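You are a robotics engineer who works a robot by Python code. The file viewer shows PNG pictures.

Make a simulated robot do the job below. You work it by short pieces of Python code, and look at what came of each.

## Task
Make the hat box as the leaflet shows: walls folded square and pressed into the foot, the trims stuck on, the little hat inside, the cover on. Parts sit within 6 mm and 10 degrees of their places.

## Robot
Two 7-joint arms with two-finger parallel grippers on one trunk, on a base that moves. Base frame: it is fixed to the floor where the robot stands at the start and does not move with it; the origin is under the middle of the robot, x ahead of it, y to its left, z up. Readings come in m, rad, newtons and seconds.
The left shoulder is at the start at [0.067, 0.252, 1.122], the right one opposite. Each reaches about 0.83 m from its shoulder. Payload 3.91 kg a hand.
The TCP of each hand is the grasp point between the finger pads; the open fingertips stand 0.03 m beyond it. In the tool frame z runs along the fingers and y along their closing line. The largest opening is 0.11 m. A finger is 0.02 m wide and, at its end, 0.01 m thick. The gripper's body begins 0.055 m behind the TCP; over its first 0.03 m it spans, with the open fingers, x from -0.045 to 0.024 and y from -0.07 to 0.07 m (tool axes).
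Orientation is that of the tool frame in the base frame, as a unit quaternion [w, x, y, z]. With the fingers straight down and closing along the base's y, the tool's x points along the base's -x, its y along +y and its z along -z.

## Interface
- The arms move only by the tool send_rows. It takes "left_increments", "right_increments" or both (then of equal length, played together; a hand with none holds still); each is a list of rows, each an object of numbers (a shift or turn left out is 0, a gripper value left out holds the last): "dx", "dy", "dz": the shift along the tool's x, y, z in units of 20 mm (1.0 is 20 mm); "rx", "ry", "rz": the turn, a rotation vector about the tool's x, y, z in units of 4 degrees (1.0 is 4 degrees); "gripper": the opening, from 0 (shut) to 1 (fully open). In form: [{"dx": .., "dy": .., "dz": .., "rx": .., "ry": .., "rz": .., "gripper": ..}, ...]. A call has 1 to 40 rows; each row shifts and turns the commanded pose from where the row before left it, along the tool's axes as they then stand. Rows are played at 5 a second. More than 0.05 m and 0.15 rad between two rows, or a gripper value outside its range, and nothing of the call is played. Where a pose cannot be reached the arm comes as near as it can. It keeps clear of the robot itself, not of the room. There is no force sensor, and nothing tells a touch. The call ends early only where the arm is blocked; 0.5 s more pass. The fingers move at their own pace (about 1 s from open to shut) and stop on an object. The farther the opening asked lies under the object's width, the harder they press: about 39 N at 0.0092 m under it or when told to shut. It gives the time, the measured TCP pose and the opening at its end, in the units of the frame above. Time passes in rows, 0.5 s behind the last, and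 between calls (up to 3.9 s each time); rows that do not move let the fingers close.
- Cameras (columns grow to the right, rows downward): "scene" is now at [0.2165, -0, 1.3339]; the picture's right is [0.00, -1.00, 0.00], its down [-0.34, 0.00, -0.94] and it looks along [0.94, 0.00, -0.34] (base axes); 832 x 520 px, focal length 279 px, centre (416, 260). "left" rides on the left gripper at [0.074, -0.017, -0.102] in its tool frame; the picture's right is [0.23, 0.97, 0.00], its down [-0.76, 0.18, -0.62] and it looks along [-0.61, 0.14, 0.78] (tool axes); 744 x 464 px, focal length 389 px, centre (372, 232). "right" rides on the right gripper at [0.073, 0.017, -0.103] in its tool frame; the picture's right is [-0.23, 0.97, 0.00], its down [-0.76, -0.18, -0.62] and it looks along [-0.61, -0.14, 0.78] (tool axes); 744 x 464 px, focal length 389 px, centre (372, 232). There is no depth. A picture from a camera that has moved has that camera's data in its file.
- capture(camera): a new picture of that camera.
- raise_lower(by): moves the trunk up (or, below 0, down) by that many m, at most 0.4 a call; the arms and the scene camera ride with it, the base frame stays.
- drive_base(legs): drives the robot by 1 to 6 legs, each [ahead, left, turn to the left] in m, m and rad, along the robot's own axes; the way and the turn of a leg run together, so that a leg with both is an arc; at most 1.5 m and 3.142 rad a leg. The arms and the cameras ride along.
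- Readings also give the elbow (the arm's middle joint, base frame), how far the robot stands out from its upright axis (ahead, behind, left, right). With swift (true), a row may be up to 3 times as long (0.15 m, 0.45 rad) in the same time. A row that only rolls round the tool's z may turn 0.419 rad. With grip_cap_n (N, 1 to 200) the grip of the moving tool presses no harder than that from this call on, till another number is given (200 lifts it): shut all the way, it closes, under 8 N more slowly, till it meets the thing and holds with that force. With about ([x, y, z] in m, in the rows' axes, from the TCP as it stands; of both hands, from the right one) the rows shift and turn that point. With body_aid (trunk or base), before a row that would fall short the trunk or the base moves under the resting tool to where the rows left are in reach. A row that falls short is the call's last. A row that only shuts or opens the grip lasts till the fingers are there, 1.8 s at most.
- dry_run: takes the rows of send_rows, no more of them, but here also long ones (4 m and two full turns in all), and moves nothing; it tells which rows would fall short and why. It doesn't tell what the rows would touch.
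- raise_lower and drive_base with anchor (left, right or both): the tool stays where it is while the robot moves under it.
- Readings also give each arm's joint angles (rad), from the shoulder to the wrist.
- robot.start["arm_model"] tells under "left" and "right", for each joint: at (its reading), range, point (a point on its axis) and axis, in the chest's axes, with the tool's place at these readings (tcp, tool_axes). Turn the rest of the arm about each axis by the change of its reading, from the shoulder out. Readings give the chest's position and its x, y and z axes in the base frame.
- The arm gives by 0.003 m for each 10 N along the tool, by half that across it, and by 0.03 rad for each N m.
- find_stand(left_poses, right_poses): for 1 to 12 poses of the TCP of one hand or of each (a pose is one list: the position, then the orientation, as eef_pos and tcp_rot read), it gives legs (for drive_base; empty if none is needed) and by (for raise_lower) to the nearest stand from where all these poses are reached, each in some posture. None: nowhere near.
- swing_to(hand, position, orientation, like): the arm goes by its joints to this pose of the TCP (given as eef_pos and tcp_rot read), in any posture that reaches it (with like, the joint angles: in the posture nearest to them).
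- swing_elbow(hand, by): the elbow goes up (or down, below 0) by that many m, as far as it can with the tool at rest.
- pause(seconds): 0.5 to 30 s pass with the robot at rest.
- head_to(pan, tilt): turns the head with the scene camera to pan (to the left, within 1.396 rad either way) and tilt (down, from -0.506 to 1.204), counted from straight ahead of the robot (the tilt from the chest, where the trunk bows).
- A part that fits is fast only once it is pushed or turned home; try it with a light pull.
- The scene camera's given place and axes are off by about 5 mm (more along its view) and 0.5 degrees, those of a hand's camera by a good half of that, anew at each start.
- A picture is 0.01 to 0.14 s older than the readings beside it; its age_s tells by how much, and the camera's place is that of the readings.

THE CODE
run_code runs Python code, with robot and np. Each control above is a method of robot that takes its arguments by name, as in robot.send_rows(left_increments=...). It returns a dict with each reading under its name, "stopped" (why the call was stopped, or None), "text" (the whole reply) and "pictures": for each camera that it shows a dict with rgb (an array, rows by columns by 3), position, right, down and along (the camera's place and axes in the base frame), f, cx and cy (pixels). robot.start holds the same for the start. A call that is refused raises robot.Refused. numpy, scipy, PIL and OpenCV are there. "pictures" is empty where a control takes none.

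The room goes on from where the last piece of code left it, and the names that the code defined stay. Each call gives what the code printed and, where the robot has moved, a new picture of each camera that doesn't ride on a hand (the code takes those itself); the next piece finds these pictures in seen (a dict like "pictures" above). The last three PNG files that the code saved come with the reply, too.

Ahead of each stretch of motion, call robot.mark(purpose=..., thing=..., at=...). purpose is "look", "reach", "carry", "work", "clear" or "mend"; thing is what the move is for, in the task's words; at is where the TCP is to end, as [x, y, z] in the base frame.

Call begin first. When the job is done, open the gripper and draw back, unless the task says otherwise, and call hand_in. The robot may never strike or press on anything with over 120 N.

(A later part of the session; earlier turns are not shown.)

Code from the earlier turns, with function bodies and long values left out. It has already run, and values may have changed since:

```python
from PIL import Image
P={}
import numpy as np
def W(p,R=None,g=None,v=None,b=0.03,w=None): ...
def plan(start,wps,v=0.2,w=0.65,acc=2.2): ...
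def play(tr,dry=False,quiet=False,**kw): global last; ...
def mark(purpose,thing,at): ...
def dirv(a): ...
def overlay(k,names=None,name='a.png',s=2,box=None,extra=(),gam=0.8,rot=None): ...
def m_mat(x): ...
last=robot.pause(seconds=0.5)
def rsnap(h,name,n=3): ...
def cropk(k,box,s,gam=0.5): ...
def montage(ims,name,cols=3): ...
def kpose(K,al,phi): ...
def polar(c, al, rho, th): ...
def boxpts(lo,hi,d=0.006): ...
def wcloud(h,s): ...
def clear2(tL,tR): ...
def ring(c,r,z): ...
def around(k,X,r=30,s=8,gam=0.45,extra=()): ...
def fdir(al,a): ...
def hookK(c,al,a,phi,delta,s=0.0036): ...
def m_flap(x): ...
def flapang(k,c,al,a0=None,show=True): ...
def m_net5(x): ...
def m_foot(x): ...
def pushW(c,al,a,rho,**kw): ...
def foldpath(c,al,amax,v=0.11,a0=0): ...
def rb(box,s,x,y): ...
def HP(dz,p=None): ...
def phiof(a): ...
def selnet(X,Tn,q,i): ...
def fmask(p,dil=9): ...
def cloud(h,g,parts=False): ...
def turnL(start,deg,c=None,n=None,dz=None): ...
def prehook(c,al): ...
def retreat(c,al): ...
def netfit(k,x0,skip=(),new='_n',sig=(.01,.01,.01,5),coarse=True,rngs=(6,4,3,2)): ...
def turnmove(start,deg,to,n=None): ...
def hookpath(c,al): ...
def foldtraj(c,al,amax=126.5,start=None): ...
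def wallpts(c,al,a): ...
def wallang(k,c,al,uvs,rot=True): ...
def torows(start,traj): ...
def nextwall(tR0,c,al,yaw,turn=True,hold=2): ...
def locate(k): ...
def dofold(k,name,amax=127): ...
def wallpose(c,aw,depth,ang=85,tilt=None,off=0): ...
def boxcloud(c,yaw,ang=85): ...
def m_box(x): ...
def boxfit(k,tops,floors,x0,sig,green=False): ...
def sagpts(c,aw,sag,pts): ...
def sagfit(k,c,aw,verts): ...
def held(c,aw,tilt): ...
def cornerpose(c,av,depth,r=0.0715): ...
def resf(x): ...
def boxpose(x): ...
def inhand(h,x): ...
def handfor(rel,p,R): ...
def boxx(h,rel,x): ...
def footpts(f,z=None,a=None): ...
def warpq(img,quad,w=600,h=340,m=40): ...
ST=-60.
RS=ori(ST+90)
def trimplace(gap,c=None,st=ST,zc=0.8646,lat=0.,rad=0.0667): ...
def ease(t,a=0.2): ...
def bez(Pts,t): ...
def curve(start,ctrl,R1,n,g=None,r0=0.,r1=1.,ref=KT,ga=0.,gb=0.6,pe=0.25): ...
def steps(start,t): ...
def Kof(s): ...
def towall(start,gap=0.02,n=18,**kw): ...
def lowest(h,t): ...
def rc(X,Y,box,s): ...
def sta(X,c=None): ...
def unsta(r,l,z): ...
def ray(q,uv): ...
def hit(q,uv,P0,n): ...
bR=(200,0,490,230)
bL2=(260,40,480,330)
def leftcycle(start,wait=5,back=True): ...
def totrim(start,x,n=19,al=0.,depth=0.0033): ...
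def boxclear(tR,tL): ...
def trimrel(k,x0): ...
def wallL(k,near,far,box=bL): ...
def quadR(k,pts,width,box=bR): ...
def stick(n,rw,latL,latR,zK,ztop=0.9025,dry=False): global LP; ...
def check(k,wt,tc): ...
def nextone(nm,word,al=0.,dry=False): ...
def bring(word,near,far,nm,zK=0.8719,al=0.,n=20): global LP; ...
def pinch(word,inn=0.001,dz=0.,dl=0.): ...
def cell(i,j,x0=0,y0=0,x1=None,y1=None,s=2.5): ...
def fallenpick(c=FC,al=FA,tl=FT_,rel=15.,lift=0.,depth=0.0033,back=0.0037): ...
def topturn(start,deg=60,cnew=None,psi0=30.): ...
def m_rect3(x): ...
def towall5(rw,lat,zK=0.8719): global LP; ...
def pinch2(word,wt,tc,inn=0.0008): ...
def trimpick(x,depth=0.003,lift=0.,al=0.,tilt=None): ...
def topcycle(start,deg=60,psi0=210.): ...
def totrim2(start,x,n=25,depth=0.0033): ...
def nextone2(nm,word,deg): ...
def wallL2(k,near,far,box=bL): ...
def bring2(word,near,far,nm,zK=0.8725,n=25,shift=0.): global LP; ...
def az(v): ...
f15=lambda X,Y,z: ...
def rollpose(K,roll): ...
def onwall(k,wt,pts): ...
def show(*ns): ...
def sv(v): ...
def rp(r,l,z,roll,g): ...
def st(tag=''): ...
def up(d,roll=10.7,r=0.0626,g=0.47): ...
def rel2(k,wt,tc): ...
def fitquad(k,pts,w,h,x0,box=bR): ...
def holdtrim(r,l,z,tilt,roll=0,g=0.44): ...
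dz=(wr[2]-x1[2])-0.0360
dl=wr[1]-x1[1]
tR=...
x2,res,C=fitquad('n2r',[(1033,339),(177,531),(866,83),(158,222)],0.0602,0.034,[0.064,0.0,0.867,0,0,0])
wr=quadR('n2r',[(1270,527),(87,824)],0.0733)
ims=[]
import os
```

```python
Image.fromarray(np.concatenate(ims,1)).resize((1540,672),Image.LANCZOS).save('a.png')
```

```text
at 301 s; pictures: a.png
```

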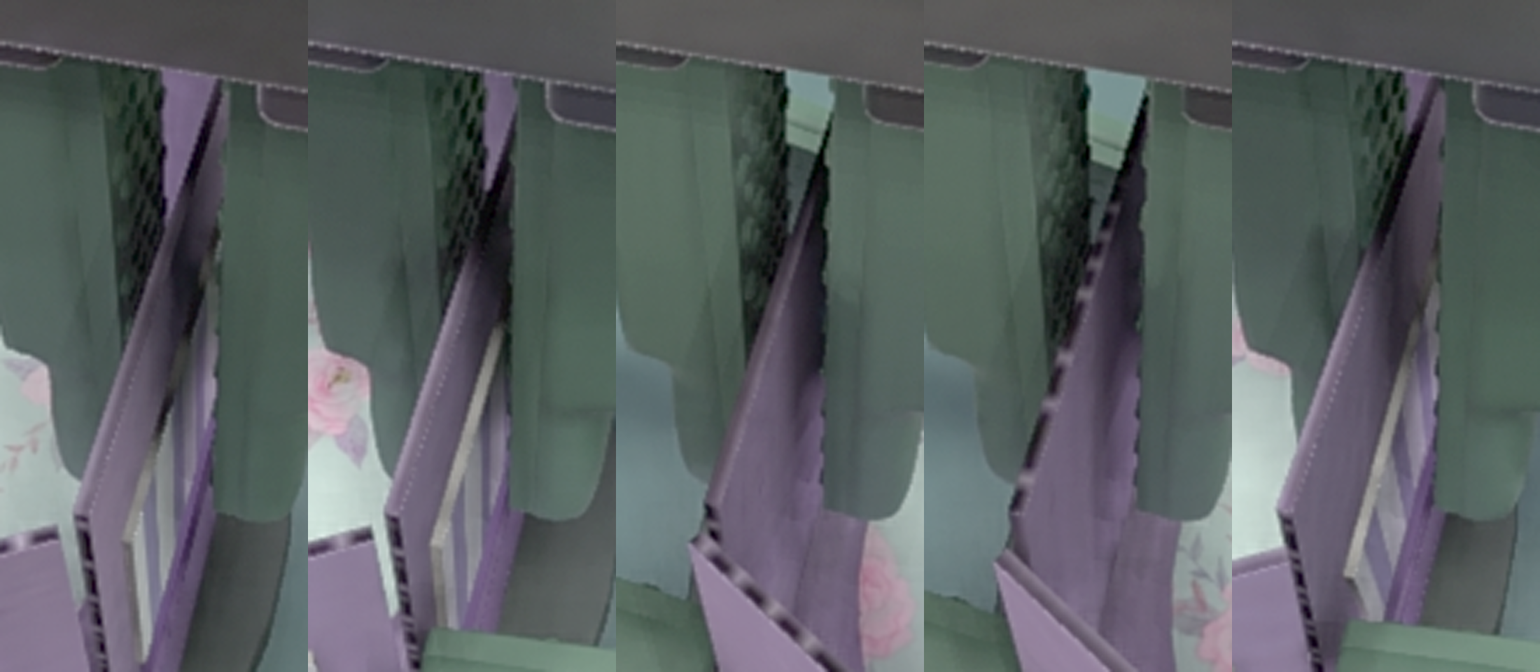

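```python
tc=[(866,83),(158,222),(1033,339),(177,531)]
print(rel2('n2r',[(1270,527),(87,824)],tc));r3=rel2('n3r',[(1280,549),(93,848)],tc);print(r3)
upd=(r3[0]-35.6)/1000+0.0005
zt=0.8673+dz-0.0026+upd
tR=[holdtrim(0.0645,-0.0009+dl,zt-upd*(1-s),3.5,roll=-0.15,g=0.5) for s in (0.4,0.8,1)]
L=unsta(0.0638,-0.0016,0.919);LP=unsta(0.0638,-0.0016,0.8847)
tL=[(L,RS,0),(L,RS,0),(L,RS,0),(L,RS,0.18),(L,RS,0.18)]+plan((L,RS,0.18),[W(LP,RS,0.18,v=0.08)],0.2,0.65)
print(clear2(tL,tR),upd)
mark('mend','press the last trim onto its wall',LP)
play({'right':tR[:1]},grip_cap_n=7,quiet=True) if False else None
play({'left':tL,'right':tR},quiet=True);st('astride')
rsnap('right','n4r');rsnap('left','n4l')
for k in ('n4r','n4l'): print(sv(-P[k]['shift']))
overlay('n4r',[], 'b.png',5,bR,gam=0.6)
overlay('n4l',[], 'c.png',5,bL2,gam=0.6)
```

```text
[37.   0.4 73.8 34.4]
[38.7  0.4 73.2 34.4]
[13 13 13 13 13 13 13 14 17 18] 0.0036000000000000016
NOTE ["left joints allow a turn about the tool's z of: [1.745, -4.189]", "right joints allow a turn about the tool's z of: [5.236, -1.571]"]
astride R cmdK [ 0.0644 -0.0014  0.8805] err [ 0.99  0.45 -2.24] g 0.0596 | L cmd [ 0.0638 -0.0016  0.8847] err [ 0.05  1.9  -1.5 ] g 0.0199 t 304.3
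[-1.26 -0.24 -2.67]
[ 1.39  1.53 -1.75]
at 304 s; pictures: scene, b.png, c.png
```

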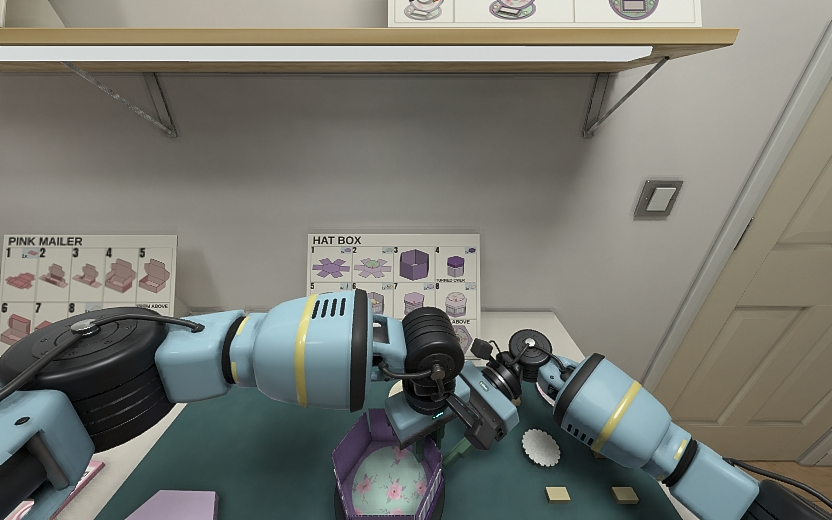

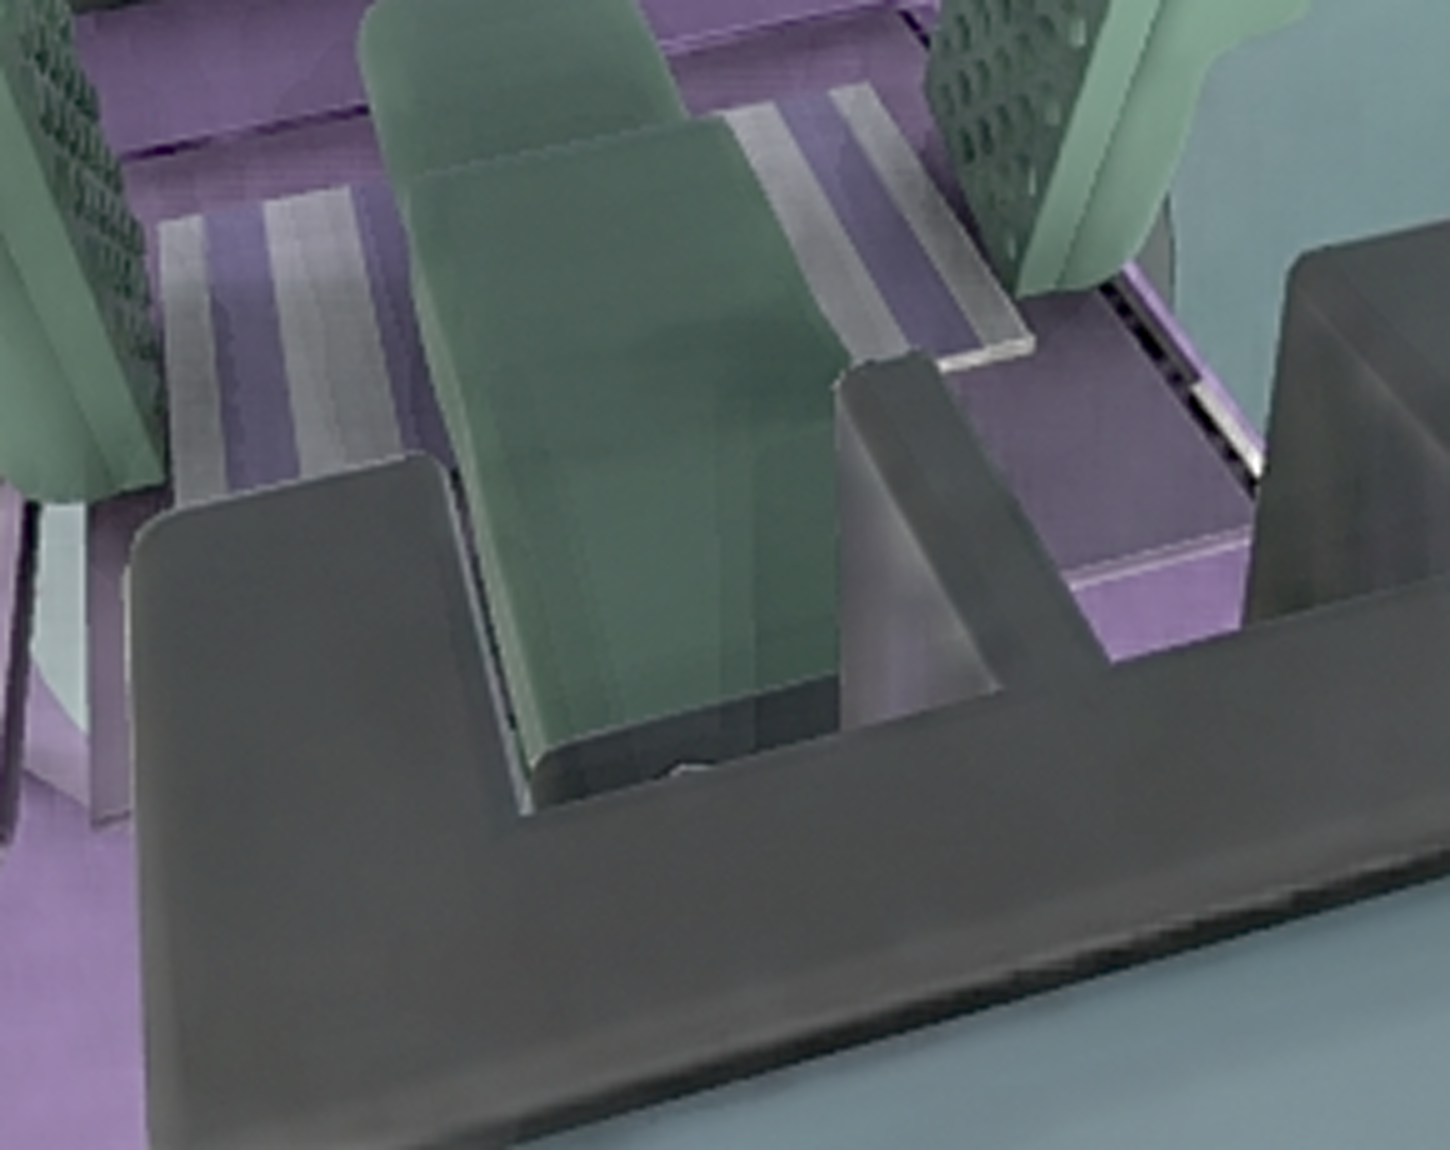

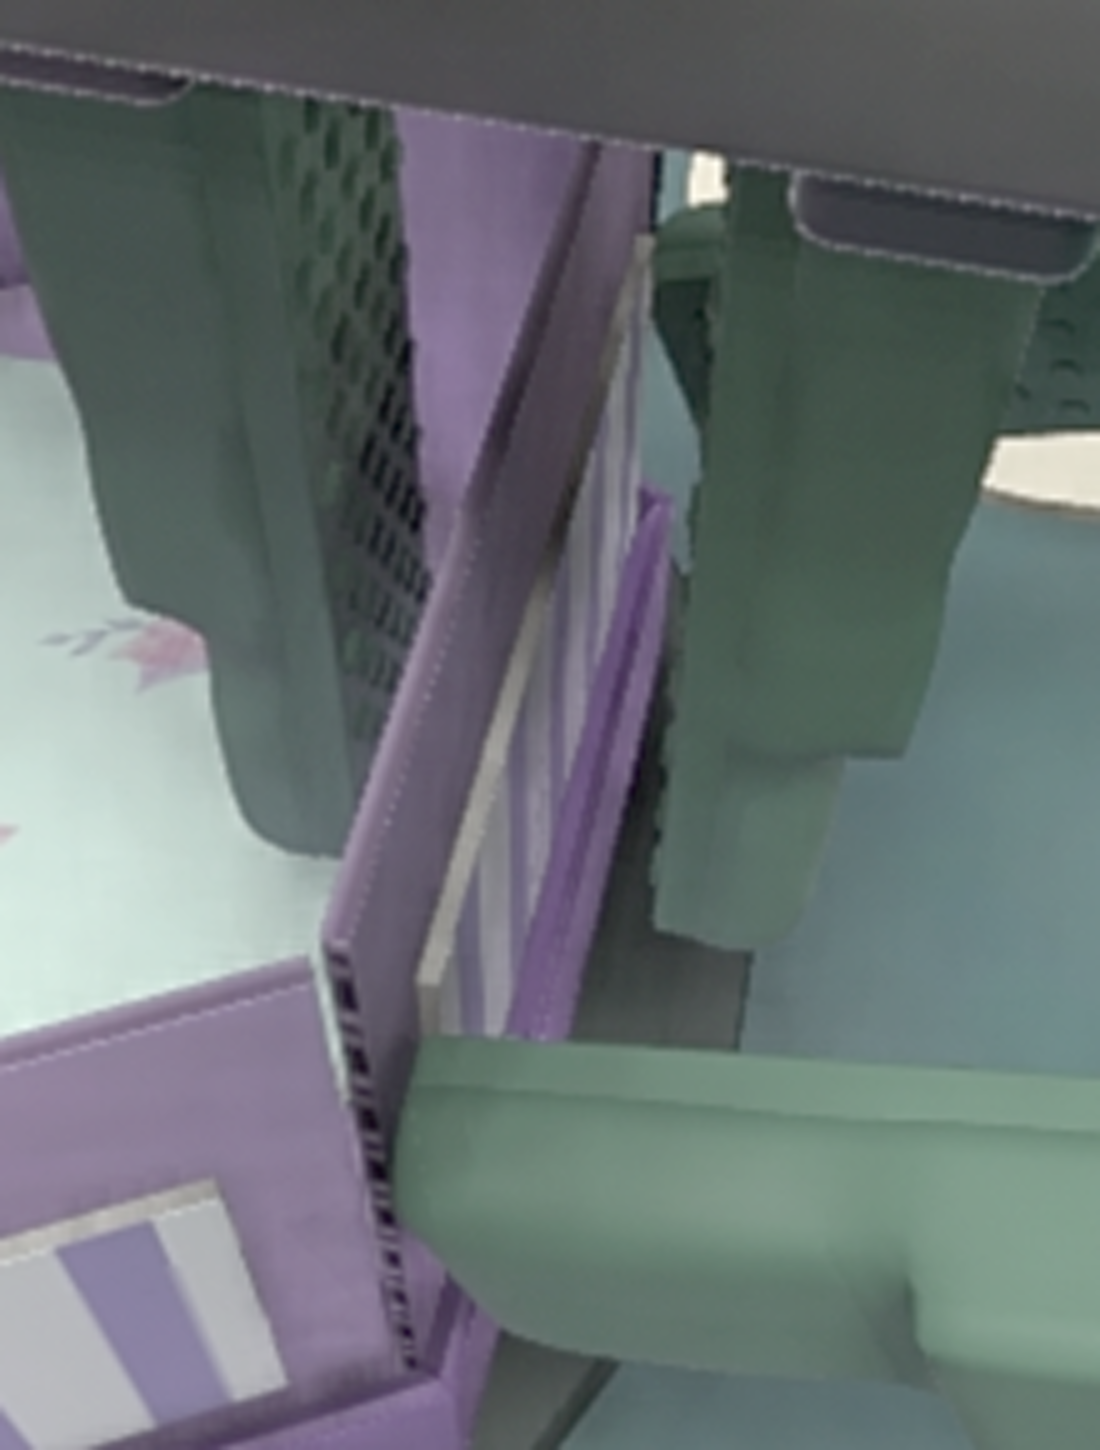

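```python
LP=unsta(0.0637,-0.0016,0.8847);sR=holdtrim(0.0645,-0.0009+dl,zt+0.001,3.5,roll=-0.15,g=0.5)
play({'left':[(LP,RS,g) for g in (0.14,0.10,0.06,0.002,0.002,0.002)],'right':[sR]},quiet=True);st('pinch')
rsnap('right','n5r');rsnap('left','n5l')
ok=last['left_grip_width']<0.004
if ok:
    sO=holdtrim(0.0660,-0.0009+dl,zt+0.001,3.5,roll=-0.15,g=0.585)
    play({'right':[(sR[0],sR[1],0.585)]*2+[sO]},quiet=True);st('right open')
    L2=LP-dirv(ST)*0.0008
    play({'left':[(L2,RS,0.002),(L2,RS,0.002),(L2,RS,0.058),(L2,RS,0.058)]},quiet=True);st('left open')
    rsnap('right','n6r');rsnap('left','n6l')
    overlay('n5r',[], 'a.png',5,bR,gam=0.6);overlay('n6r',[], 'b.png',5,bR,gam=0.6);overlay('n6l',[], 'c.png',5,bL2,gam=0.6)
```

```text
NOTE ["left joints allow a turn about the tool's z of: [1.745, -4.189]", "right joints allow a turn about the tool's z of: [5.236, -1.571]"]
pinch R cmdK [ 0.0644 -0.0014  0.8815] err [ 0.62 -0.12 -2.59] g 0.0598 | L cmd [ 0.0637 -0.0016  0.8847] err [ 0.08  1.83 -1.5 ] g 0.0018 t 306.1
NOTE ["right joints allow a turn about the tool's z of: [5.236, -1.571]"]
right open R cmdK [ 0.0659 -0.0014  0.8815] err [-0.33 -0.58 -0.92] g 0.0635 | L cmd [ 0.0637 -0.0016  0.8847] err [ 0.08  1.97 -1.4 ] g 0.0018 t 307.9
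NOTE ["left joints allow a turn about the tool's z of: [1.745, -4.189]"]
left open R cmdK [ 0.0659 -0.0014  0.8815] err [-0.26 -0.66 -0.92] g 0.0646 | L cmd [ 0.0629 -0.0016  0.8847] err [ 0.28  1.   -2.7 ] g 0.0072 t 308.8
at 309 s; pictures: scene, a.png, b.png, c.png
```

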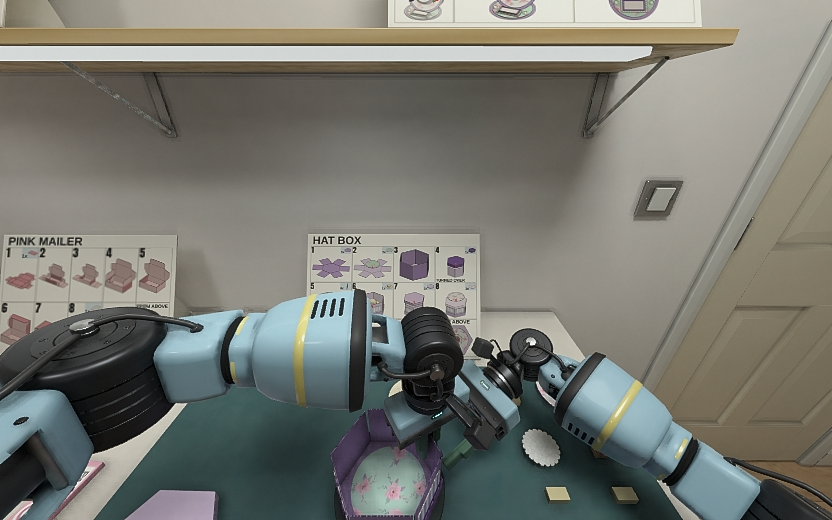

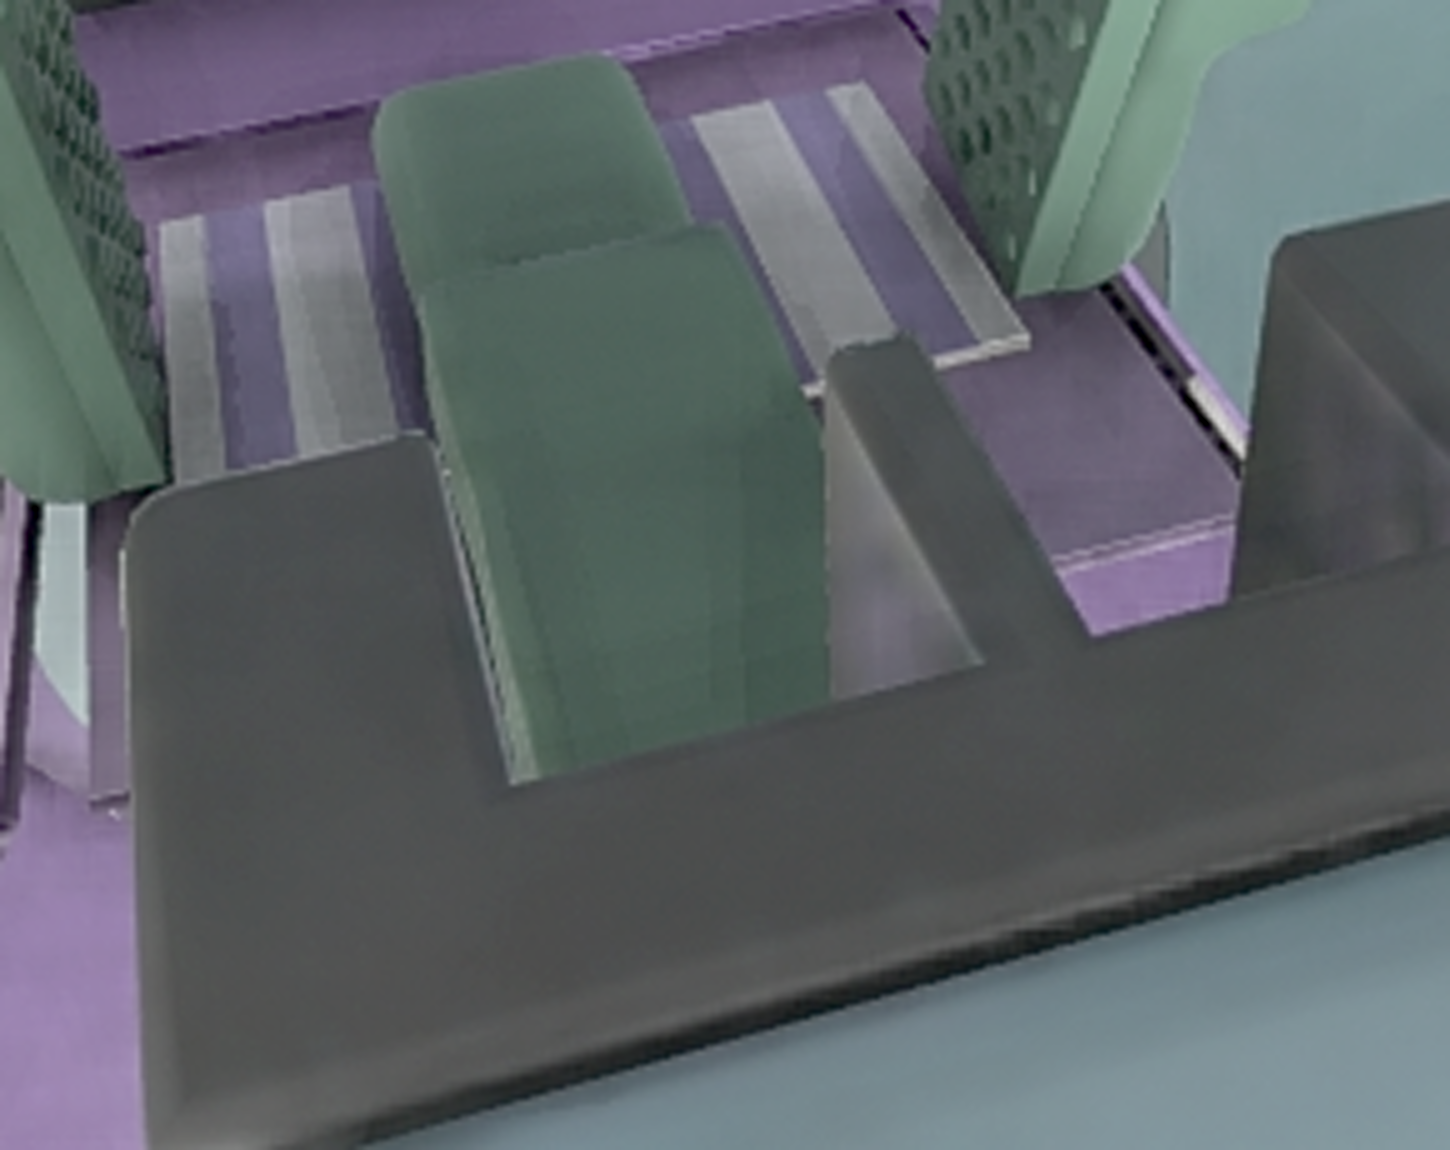

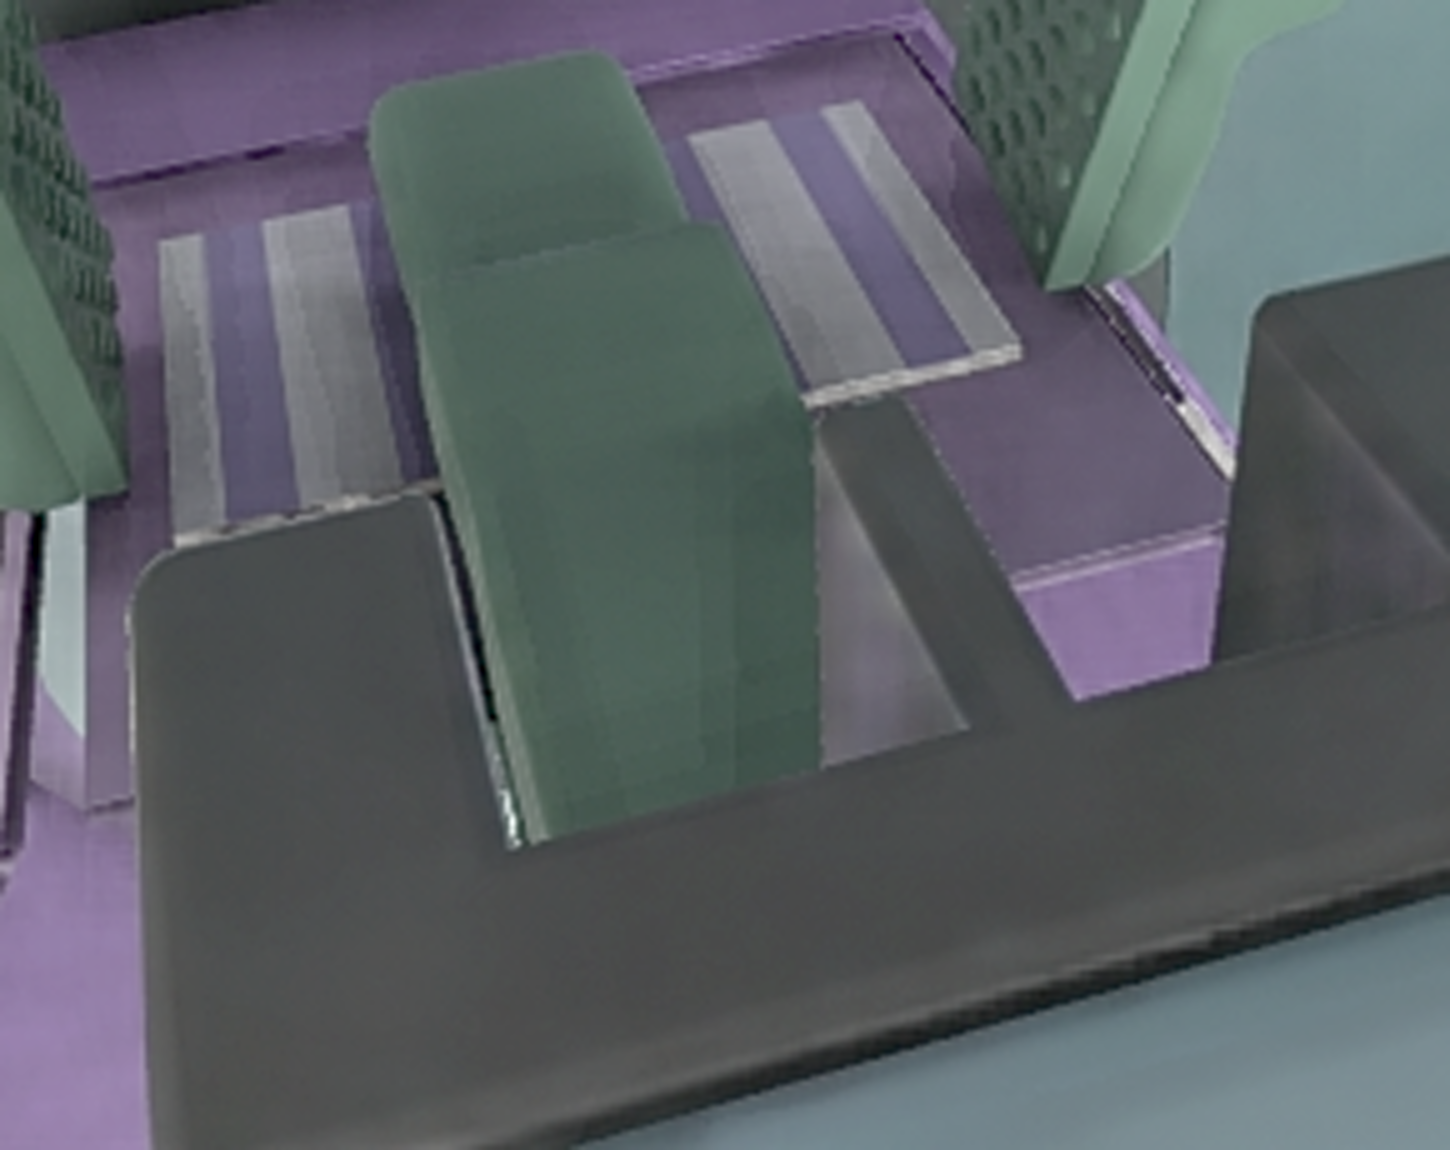

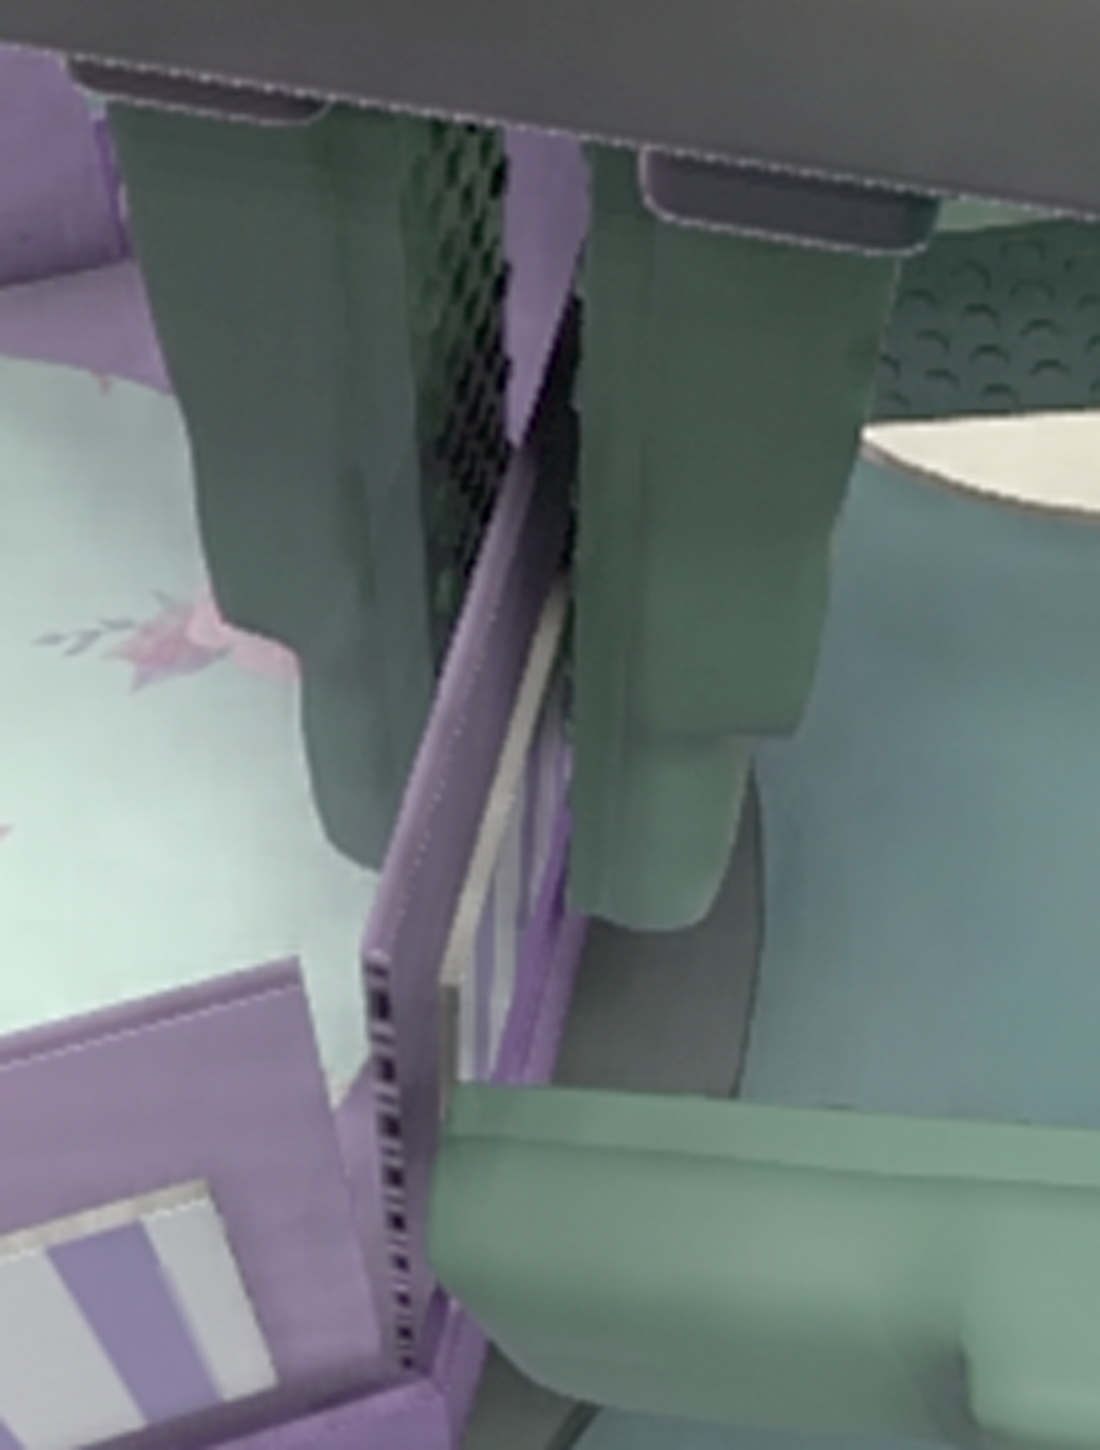

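```python
play({'left':[(L2,RS,0.095),(L2,RS,0.13),(L2,RS,0.17)]},quiet=True);st('left wide')
rsnap('right','n7r');rsnap('left','n7l')
overlay('n7r',[], 'b.png',5,bR,gam=0.6);overlay('n7l',[], 'c.png',5,bL2,gam=0.6)
```

```text
NOTE ["left joints allow a turn about the tool's z of: [1.745, -4.189]"]
left wide R cmdK [ 0.0659 -0.0014  0.8815] err [-0.26 -0.66 -0.92] g 0.0646 | L cmd [ 0.0629 -0.0016  0.8847] err [ 0.21  1.08 -2.7 ] g 0.0192 t 309.6
at 310 s; pictures: scene, b.png, c.png
```

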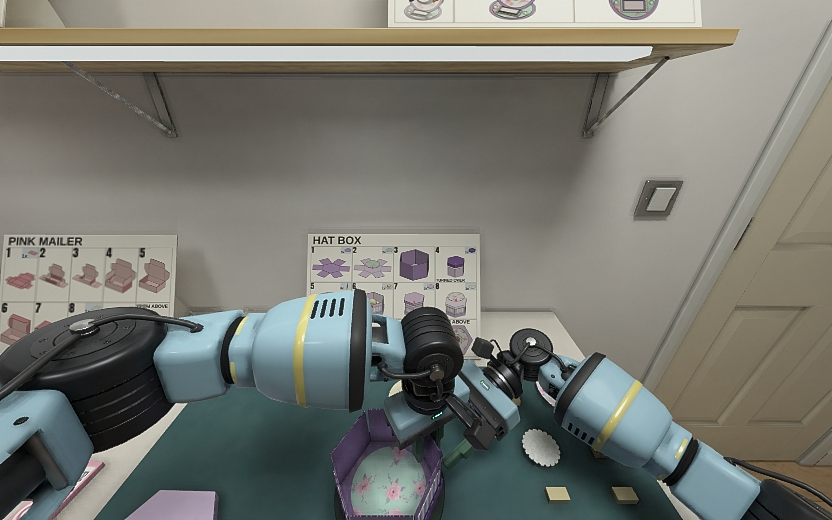

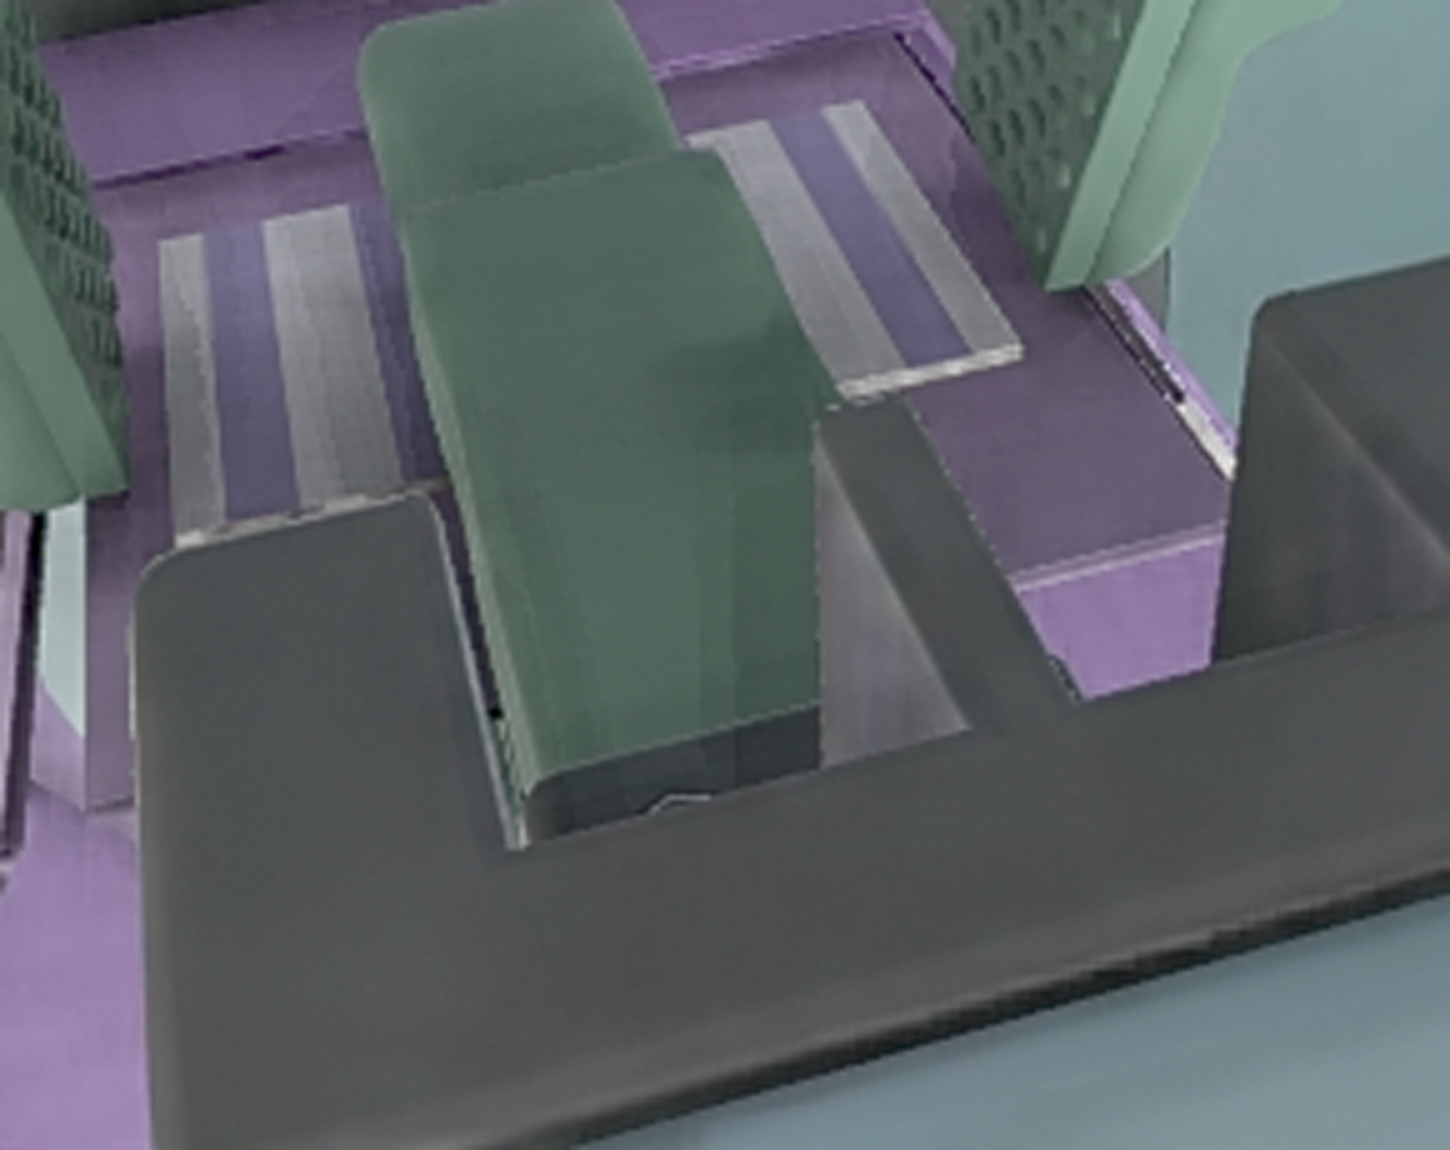

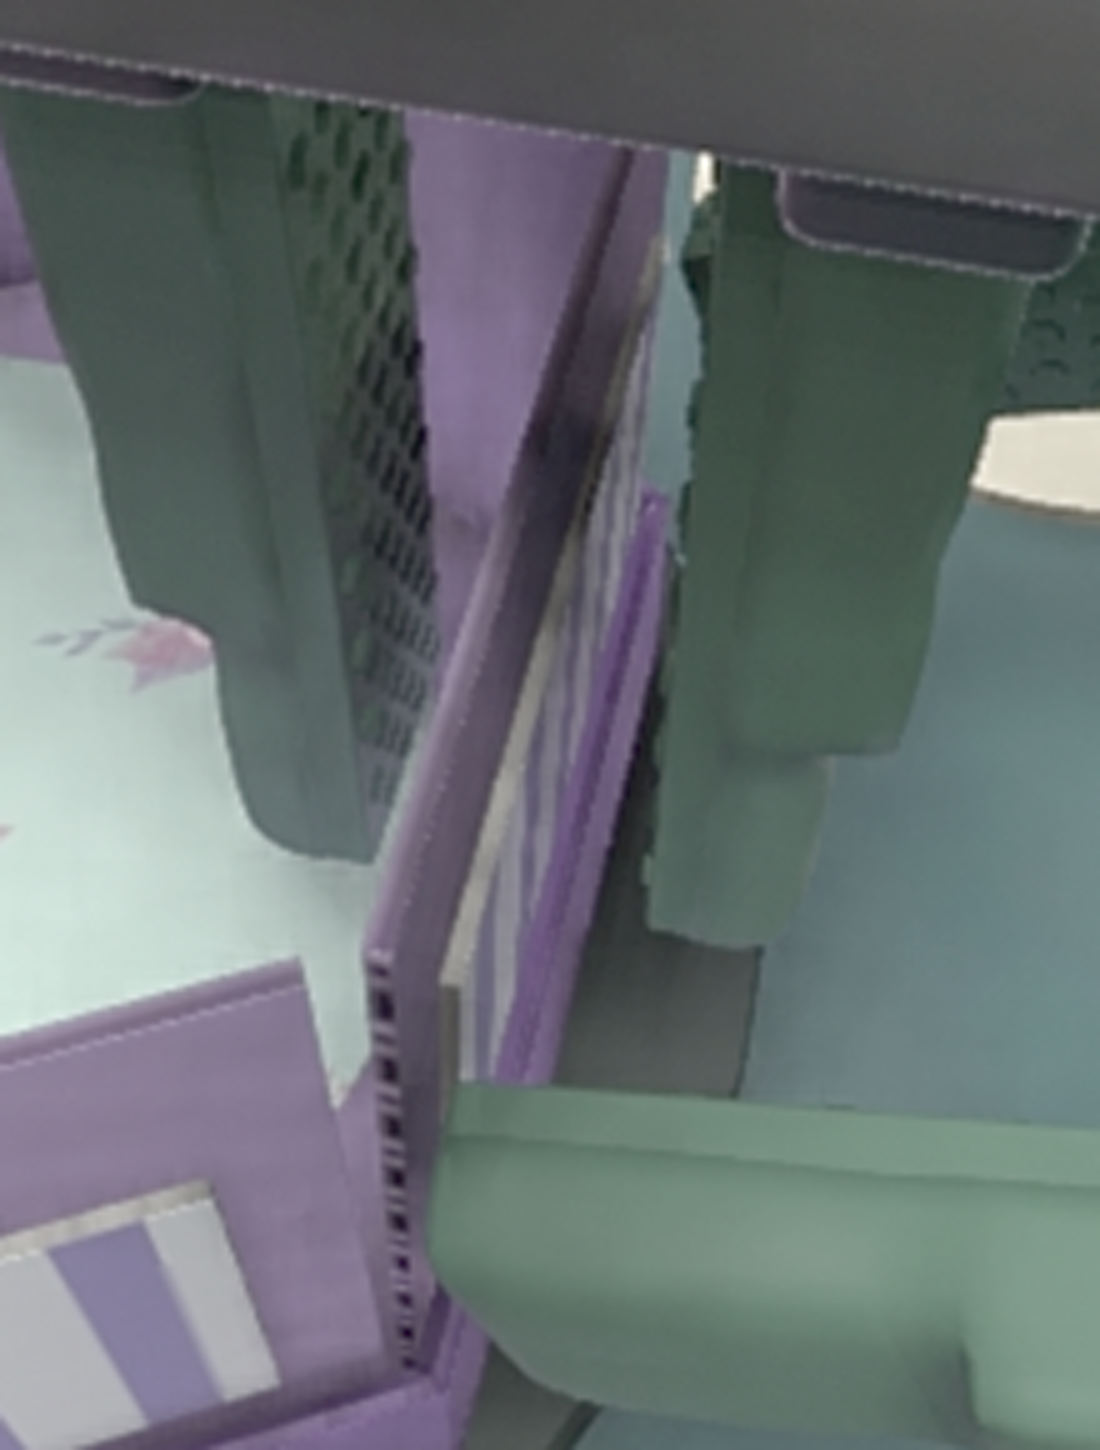

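```python
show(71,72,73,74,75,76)
overlay('l_b12',[],'a.png',2);overlay('s_b12',[],'b.png',6,(170,300,400,500));overlay('l_b10',[],'c.png',2)
```

```text
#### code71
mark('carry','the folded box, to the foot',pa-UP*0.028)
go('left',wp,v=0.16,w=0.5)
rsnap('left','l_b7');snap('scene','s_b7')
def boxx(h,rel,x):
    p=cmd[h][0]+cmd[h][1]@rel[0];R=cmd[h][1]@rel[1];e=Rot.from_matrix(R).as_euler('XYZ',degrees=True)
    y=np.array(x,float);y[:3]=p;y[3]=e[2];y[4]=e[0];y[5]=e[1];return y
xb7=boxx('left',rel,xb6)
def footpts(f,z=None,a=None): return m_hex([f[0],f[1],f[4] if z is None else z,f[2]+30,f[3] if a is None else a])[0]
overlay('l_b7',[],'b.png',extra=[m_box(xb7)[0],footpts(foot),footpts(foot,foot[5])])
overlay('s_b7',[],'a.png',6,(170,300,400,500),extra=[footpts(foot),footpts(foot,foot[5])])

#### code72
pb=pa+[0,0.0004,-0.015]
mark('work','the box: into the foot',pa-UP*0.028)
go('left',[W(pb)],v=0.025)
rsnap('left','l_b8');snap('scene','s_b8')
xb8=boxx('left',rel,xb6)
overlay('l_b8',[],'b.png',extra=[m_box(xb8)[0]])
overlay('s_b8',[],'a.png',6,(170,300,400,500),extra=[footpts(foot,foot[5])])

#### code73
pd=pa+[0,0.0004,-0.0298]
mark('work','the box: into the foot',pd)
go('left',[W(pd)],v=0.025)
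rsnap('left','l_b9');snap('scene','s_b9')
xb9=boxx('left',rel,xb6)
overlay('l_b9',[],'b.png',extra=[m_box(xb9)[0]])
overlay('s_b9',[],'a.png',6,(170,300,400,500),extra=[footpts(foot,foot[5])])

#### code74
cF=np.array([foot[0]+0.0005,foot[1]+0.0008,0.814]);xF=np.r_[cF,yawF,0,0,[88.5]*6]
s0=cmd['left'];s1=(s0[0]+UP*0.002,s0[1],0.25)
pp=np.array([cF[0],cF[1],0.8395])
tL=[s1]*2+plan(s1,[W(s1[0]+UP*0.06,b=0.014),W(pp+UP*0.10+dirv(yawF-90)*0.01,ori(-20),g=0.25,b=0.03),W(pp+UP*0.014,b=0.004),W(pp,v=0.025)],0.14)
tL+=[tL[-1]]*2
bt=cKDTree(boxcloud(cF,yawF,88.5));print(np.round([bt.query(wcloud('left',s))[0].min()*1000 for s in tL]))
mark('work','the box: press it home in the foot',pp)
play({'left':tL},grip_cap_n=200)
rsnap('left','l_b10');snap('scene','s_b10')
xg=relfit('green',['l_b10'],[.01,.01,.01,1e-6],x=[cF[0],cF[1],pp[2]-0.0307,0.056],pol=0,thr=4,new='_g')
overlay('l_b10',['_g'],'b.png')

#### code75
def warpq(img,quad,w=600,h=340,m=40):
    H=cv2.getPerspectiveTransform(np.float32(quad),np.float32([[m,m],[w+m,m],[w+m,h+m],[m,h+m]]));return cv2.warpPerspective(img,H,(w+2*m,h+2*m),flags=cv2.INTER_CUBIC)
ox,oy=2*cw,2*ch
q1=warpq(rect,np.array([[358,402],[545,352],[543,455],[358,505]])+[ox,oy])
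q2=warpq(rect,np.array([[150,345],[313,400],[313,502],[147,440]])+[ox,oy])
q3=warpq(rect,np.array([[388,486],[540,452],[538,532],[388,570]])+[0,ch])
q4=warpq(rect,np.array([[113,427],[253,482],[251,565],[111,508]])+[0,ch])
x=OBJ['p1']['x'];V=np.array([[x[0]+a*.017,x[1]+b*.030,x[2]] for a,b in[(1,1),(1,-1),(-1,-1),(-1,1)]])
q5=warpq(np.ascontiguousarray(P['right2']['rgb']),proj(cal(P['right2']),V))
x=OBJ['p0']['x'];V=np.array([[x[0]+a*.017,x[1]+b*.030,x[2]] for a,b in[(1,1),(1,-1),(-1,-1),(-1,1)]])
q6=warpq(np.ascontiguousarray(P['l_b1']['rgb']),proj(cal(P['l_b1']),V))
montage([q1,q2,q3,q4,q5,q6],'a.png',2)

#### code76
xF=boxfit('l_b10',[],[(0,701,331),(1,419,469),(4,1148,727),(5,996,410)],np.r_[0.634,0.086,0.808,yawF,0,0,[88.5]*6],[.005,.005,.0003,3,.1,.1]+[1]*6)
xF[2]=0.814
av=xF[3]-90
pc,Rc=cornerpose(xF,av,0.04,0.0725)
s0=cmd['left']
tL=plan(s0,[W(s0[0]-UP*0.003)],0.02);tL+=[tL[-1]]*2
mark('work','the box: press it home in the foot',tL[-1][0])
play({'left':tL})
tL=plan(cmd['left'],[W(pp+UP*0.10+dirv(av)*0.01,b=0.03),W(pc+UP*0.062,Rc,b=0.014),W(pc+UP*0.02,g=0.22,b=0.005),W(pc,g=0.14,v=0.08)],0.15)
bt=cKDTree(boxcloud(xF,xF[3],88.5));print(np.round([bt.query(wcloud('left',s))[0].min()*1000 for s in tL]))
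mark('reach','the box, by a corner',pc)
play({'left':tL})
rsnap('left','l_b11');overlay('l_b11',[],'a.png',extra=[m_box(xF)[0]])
at 310 s; pictures: a.png, b.png, c.png
```

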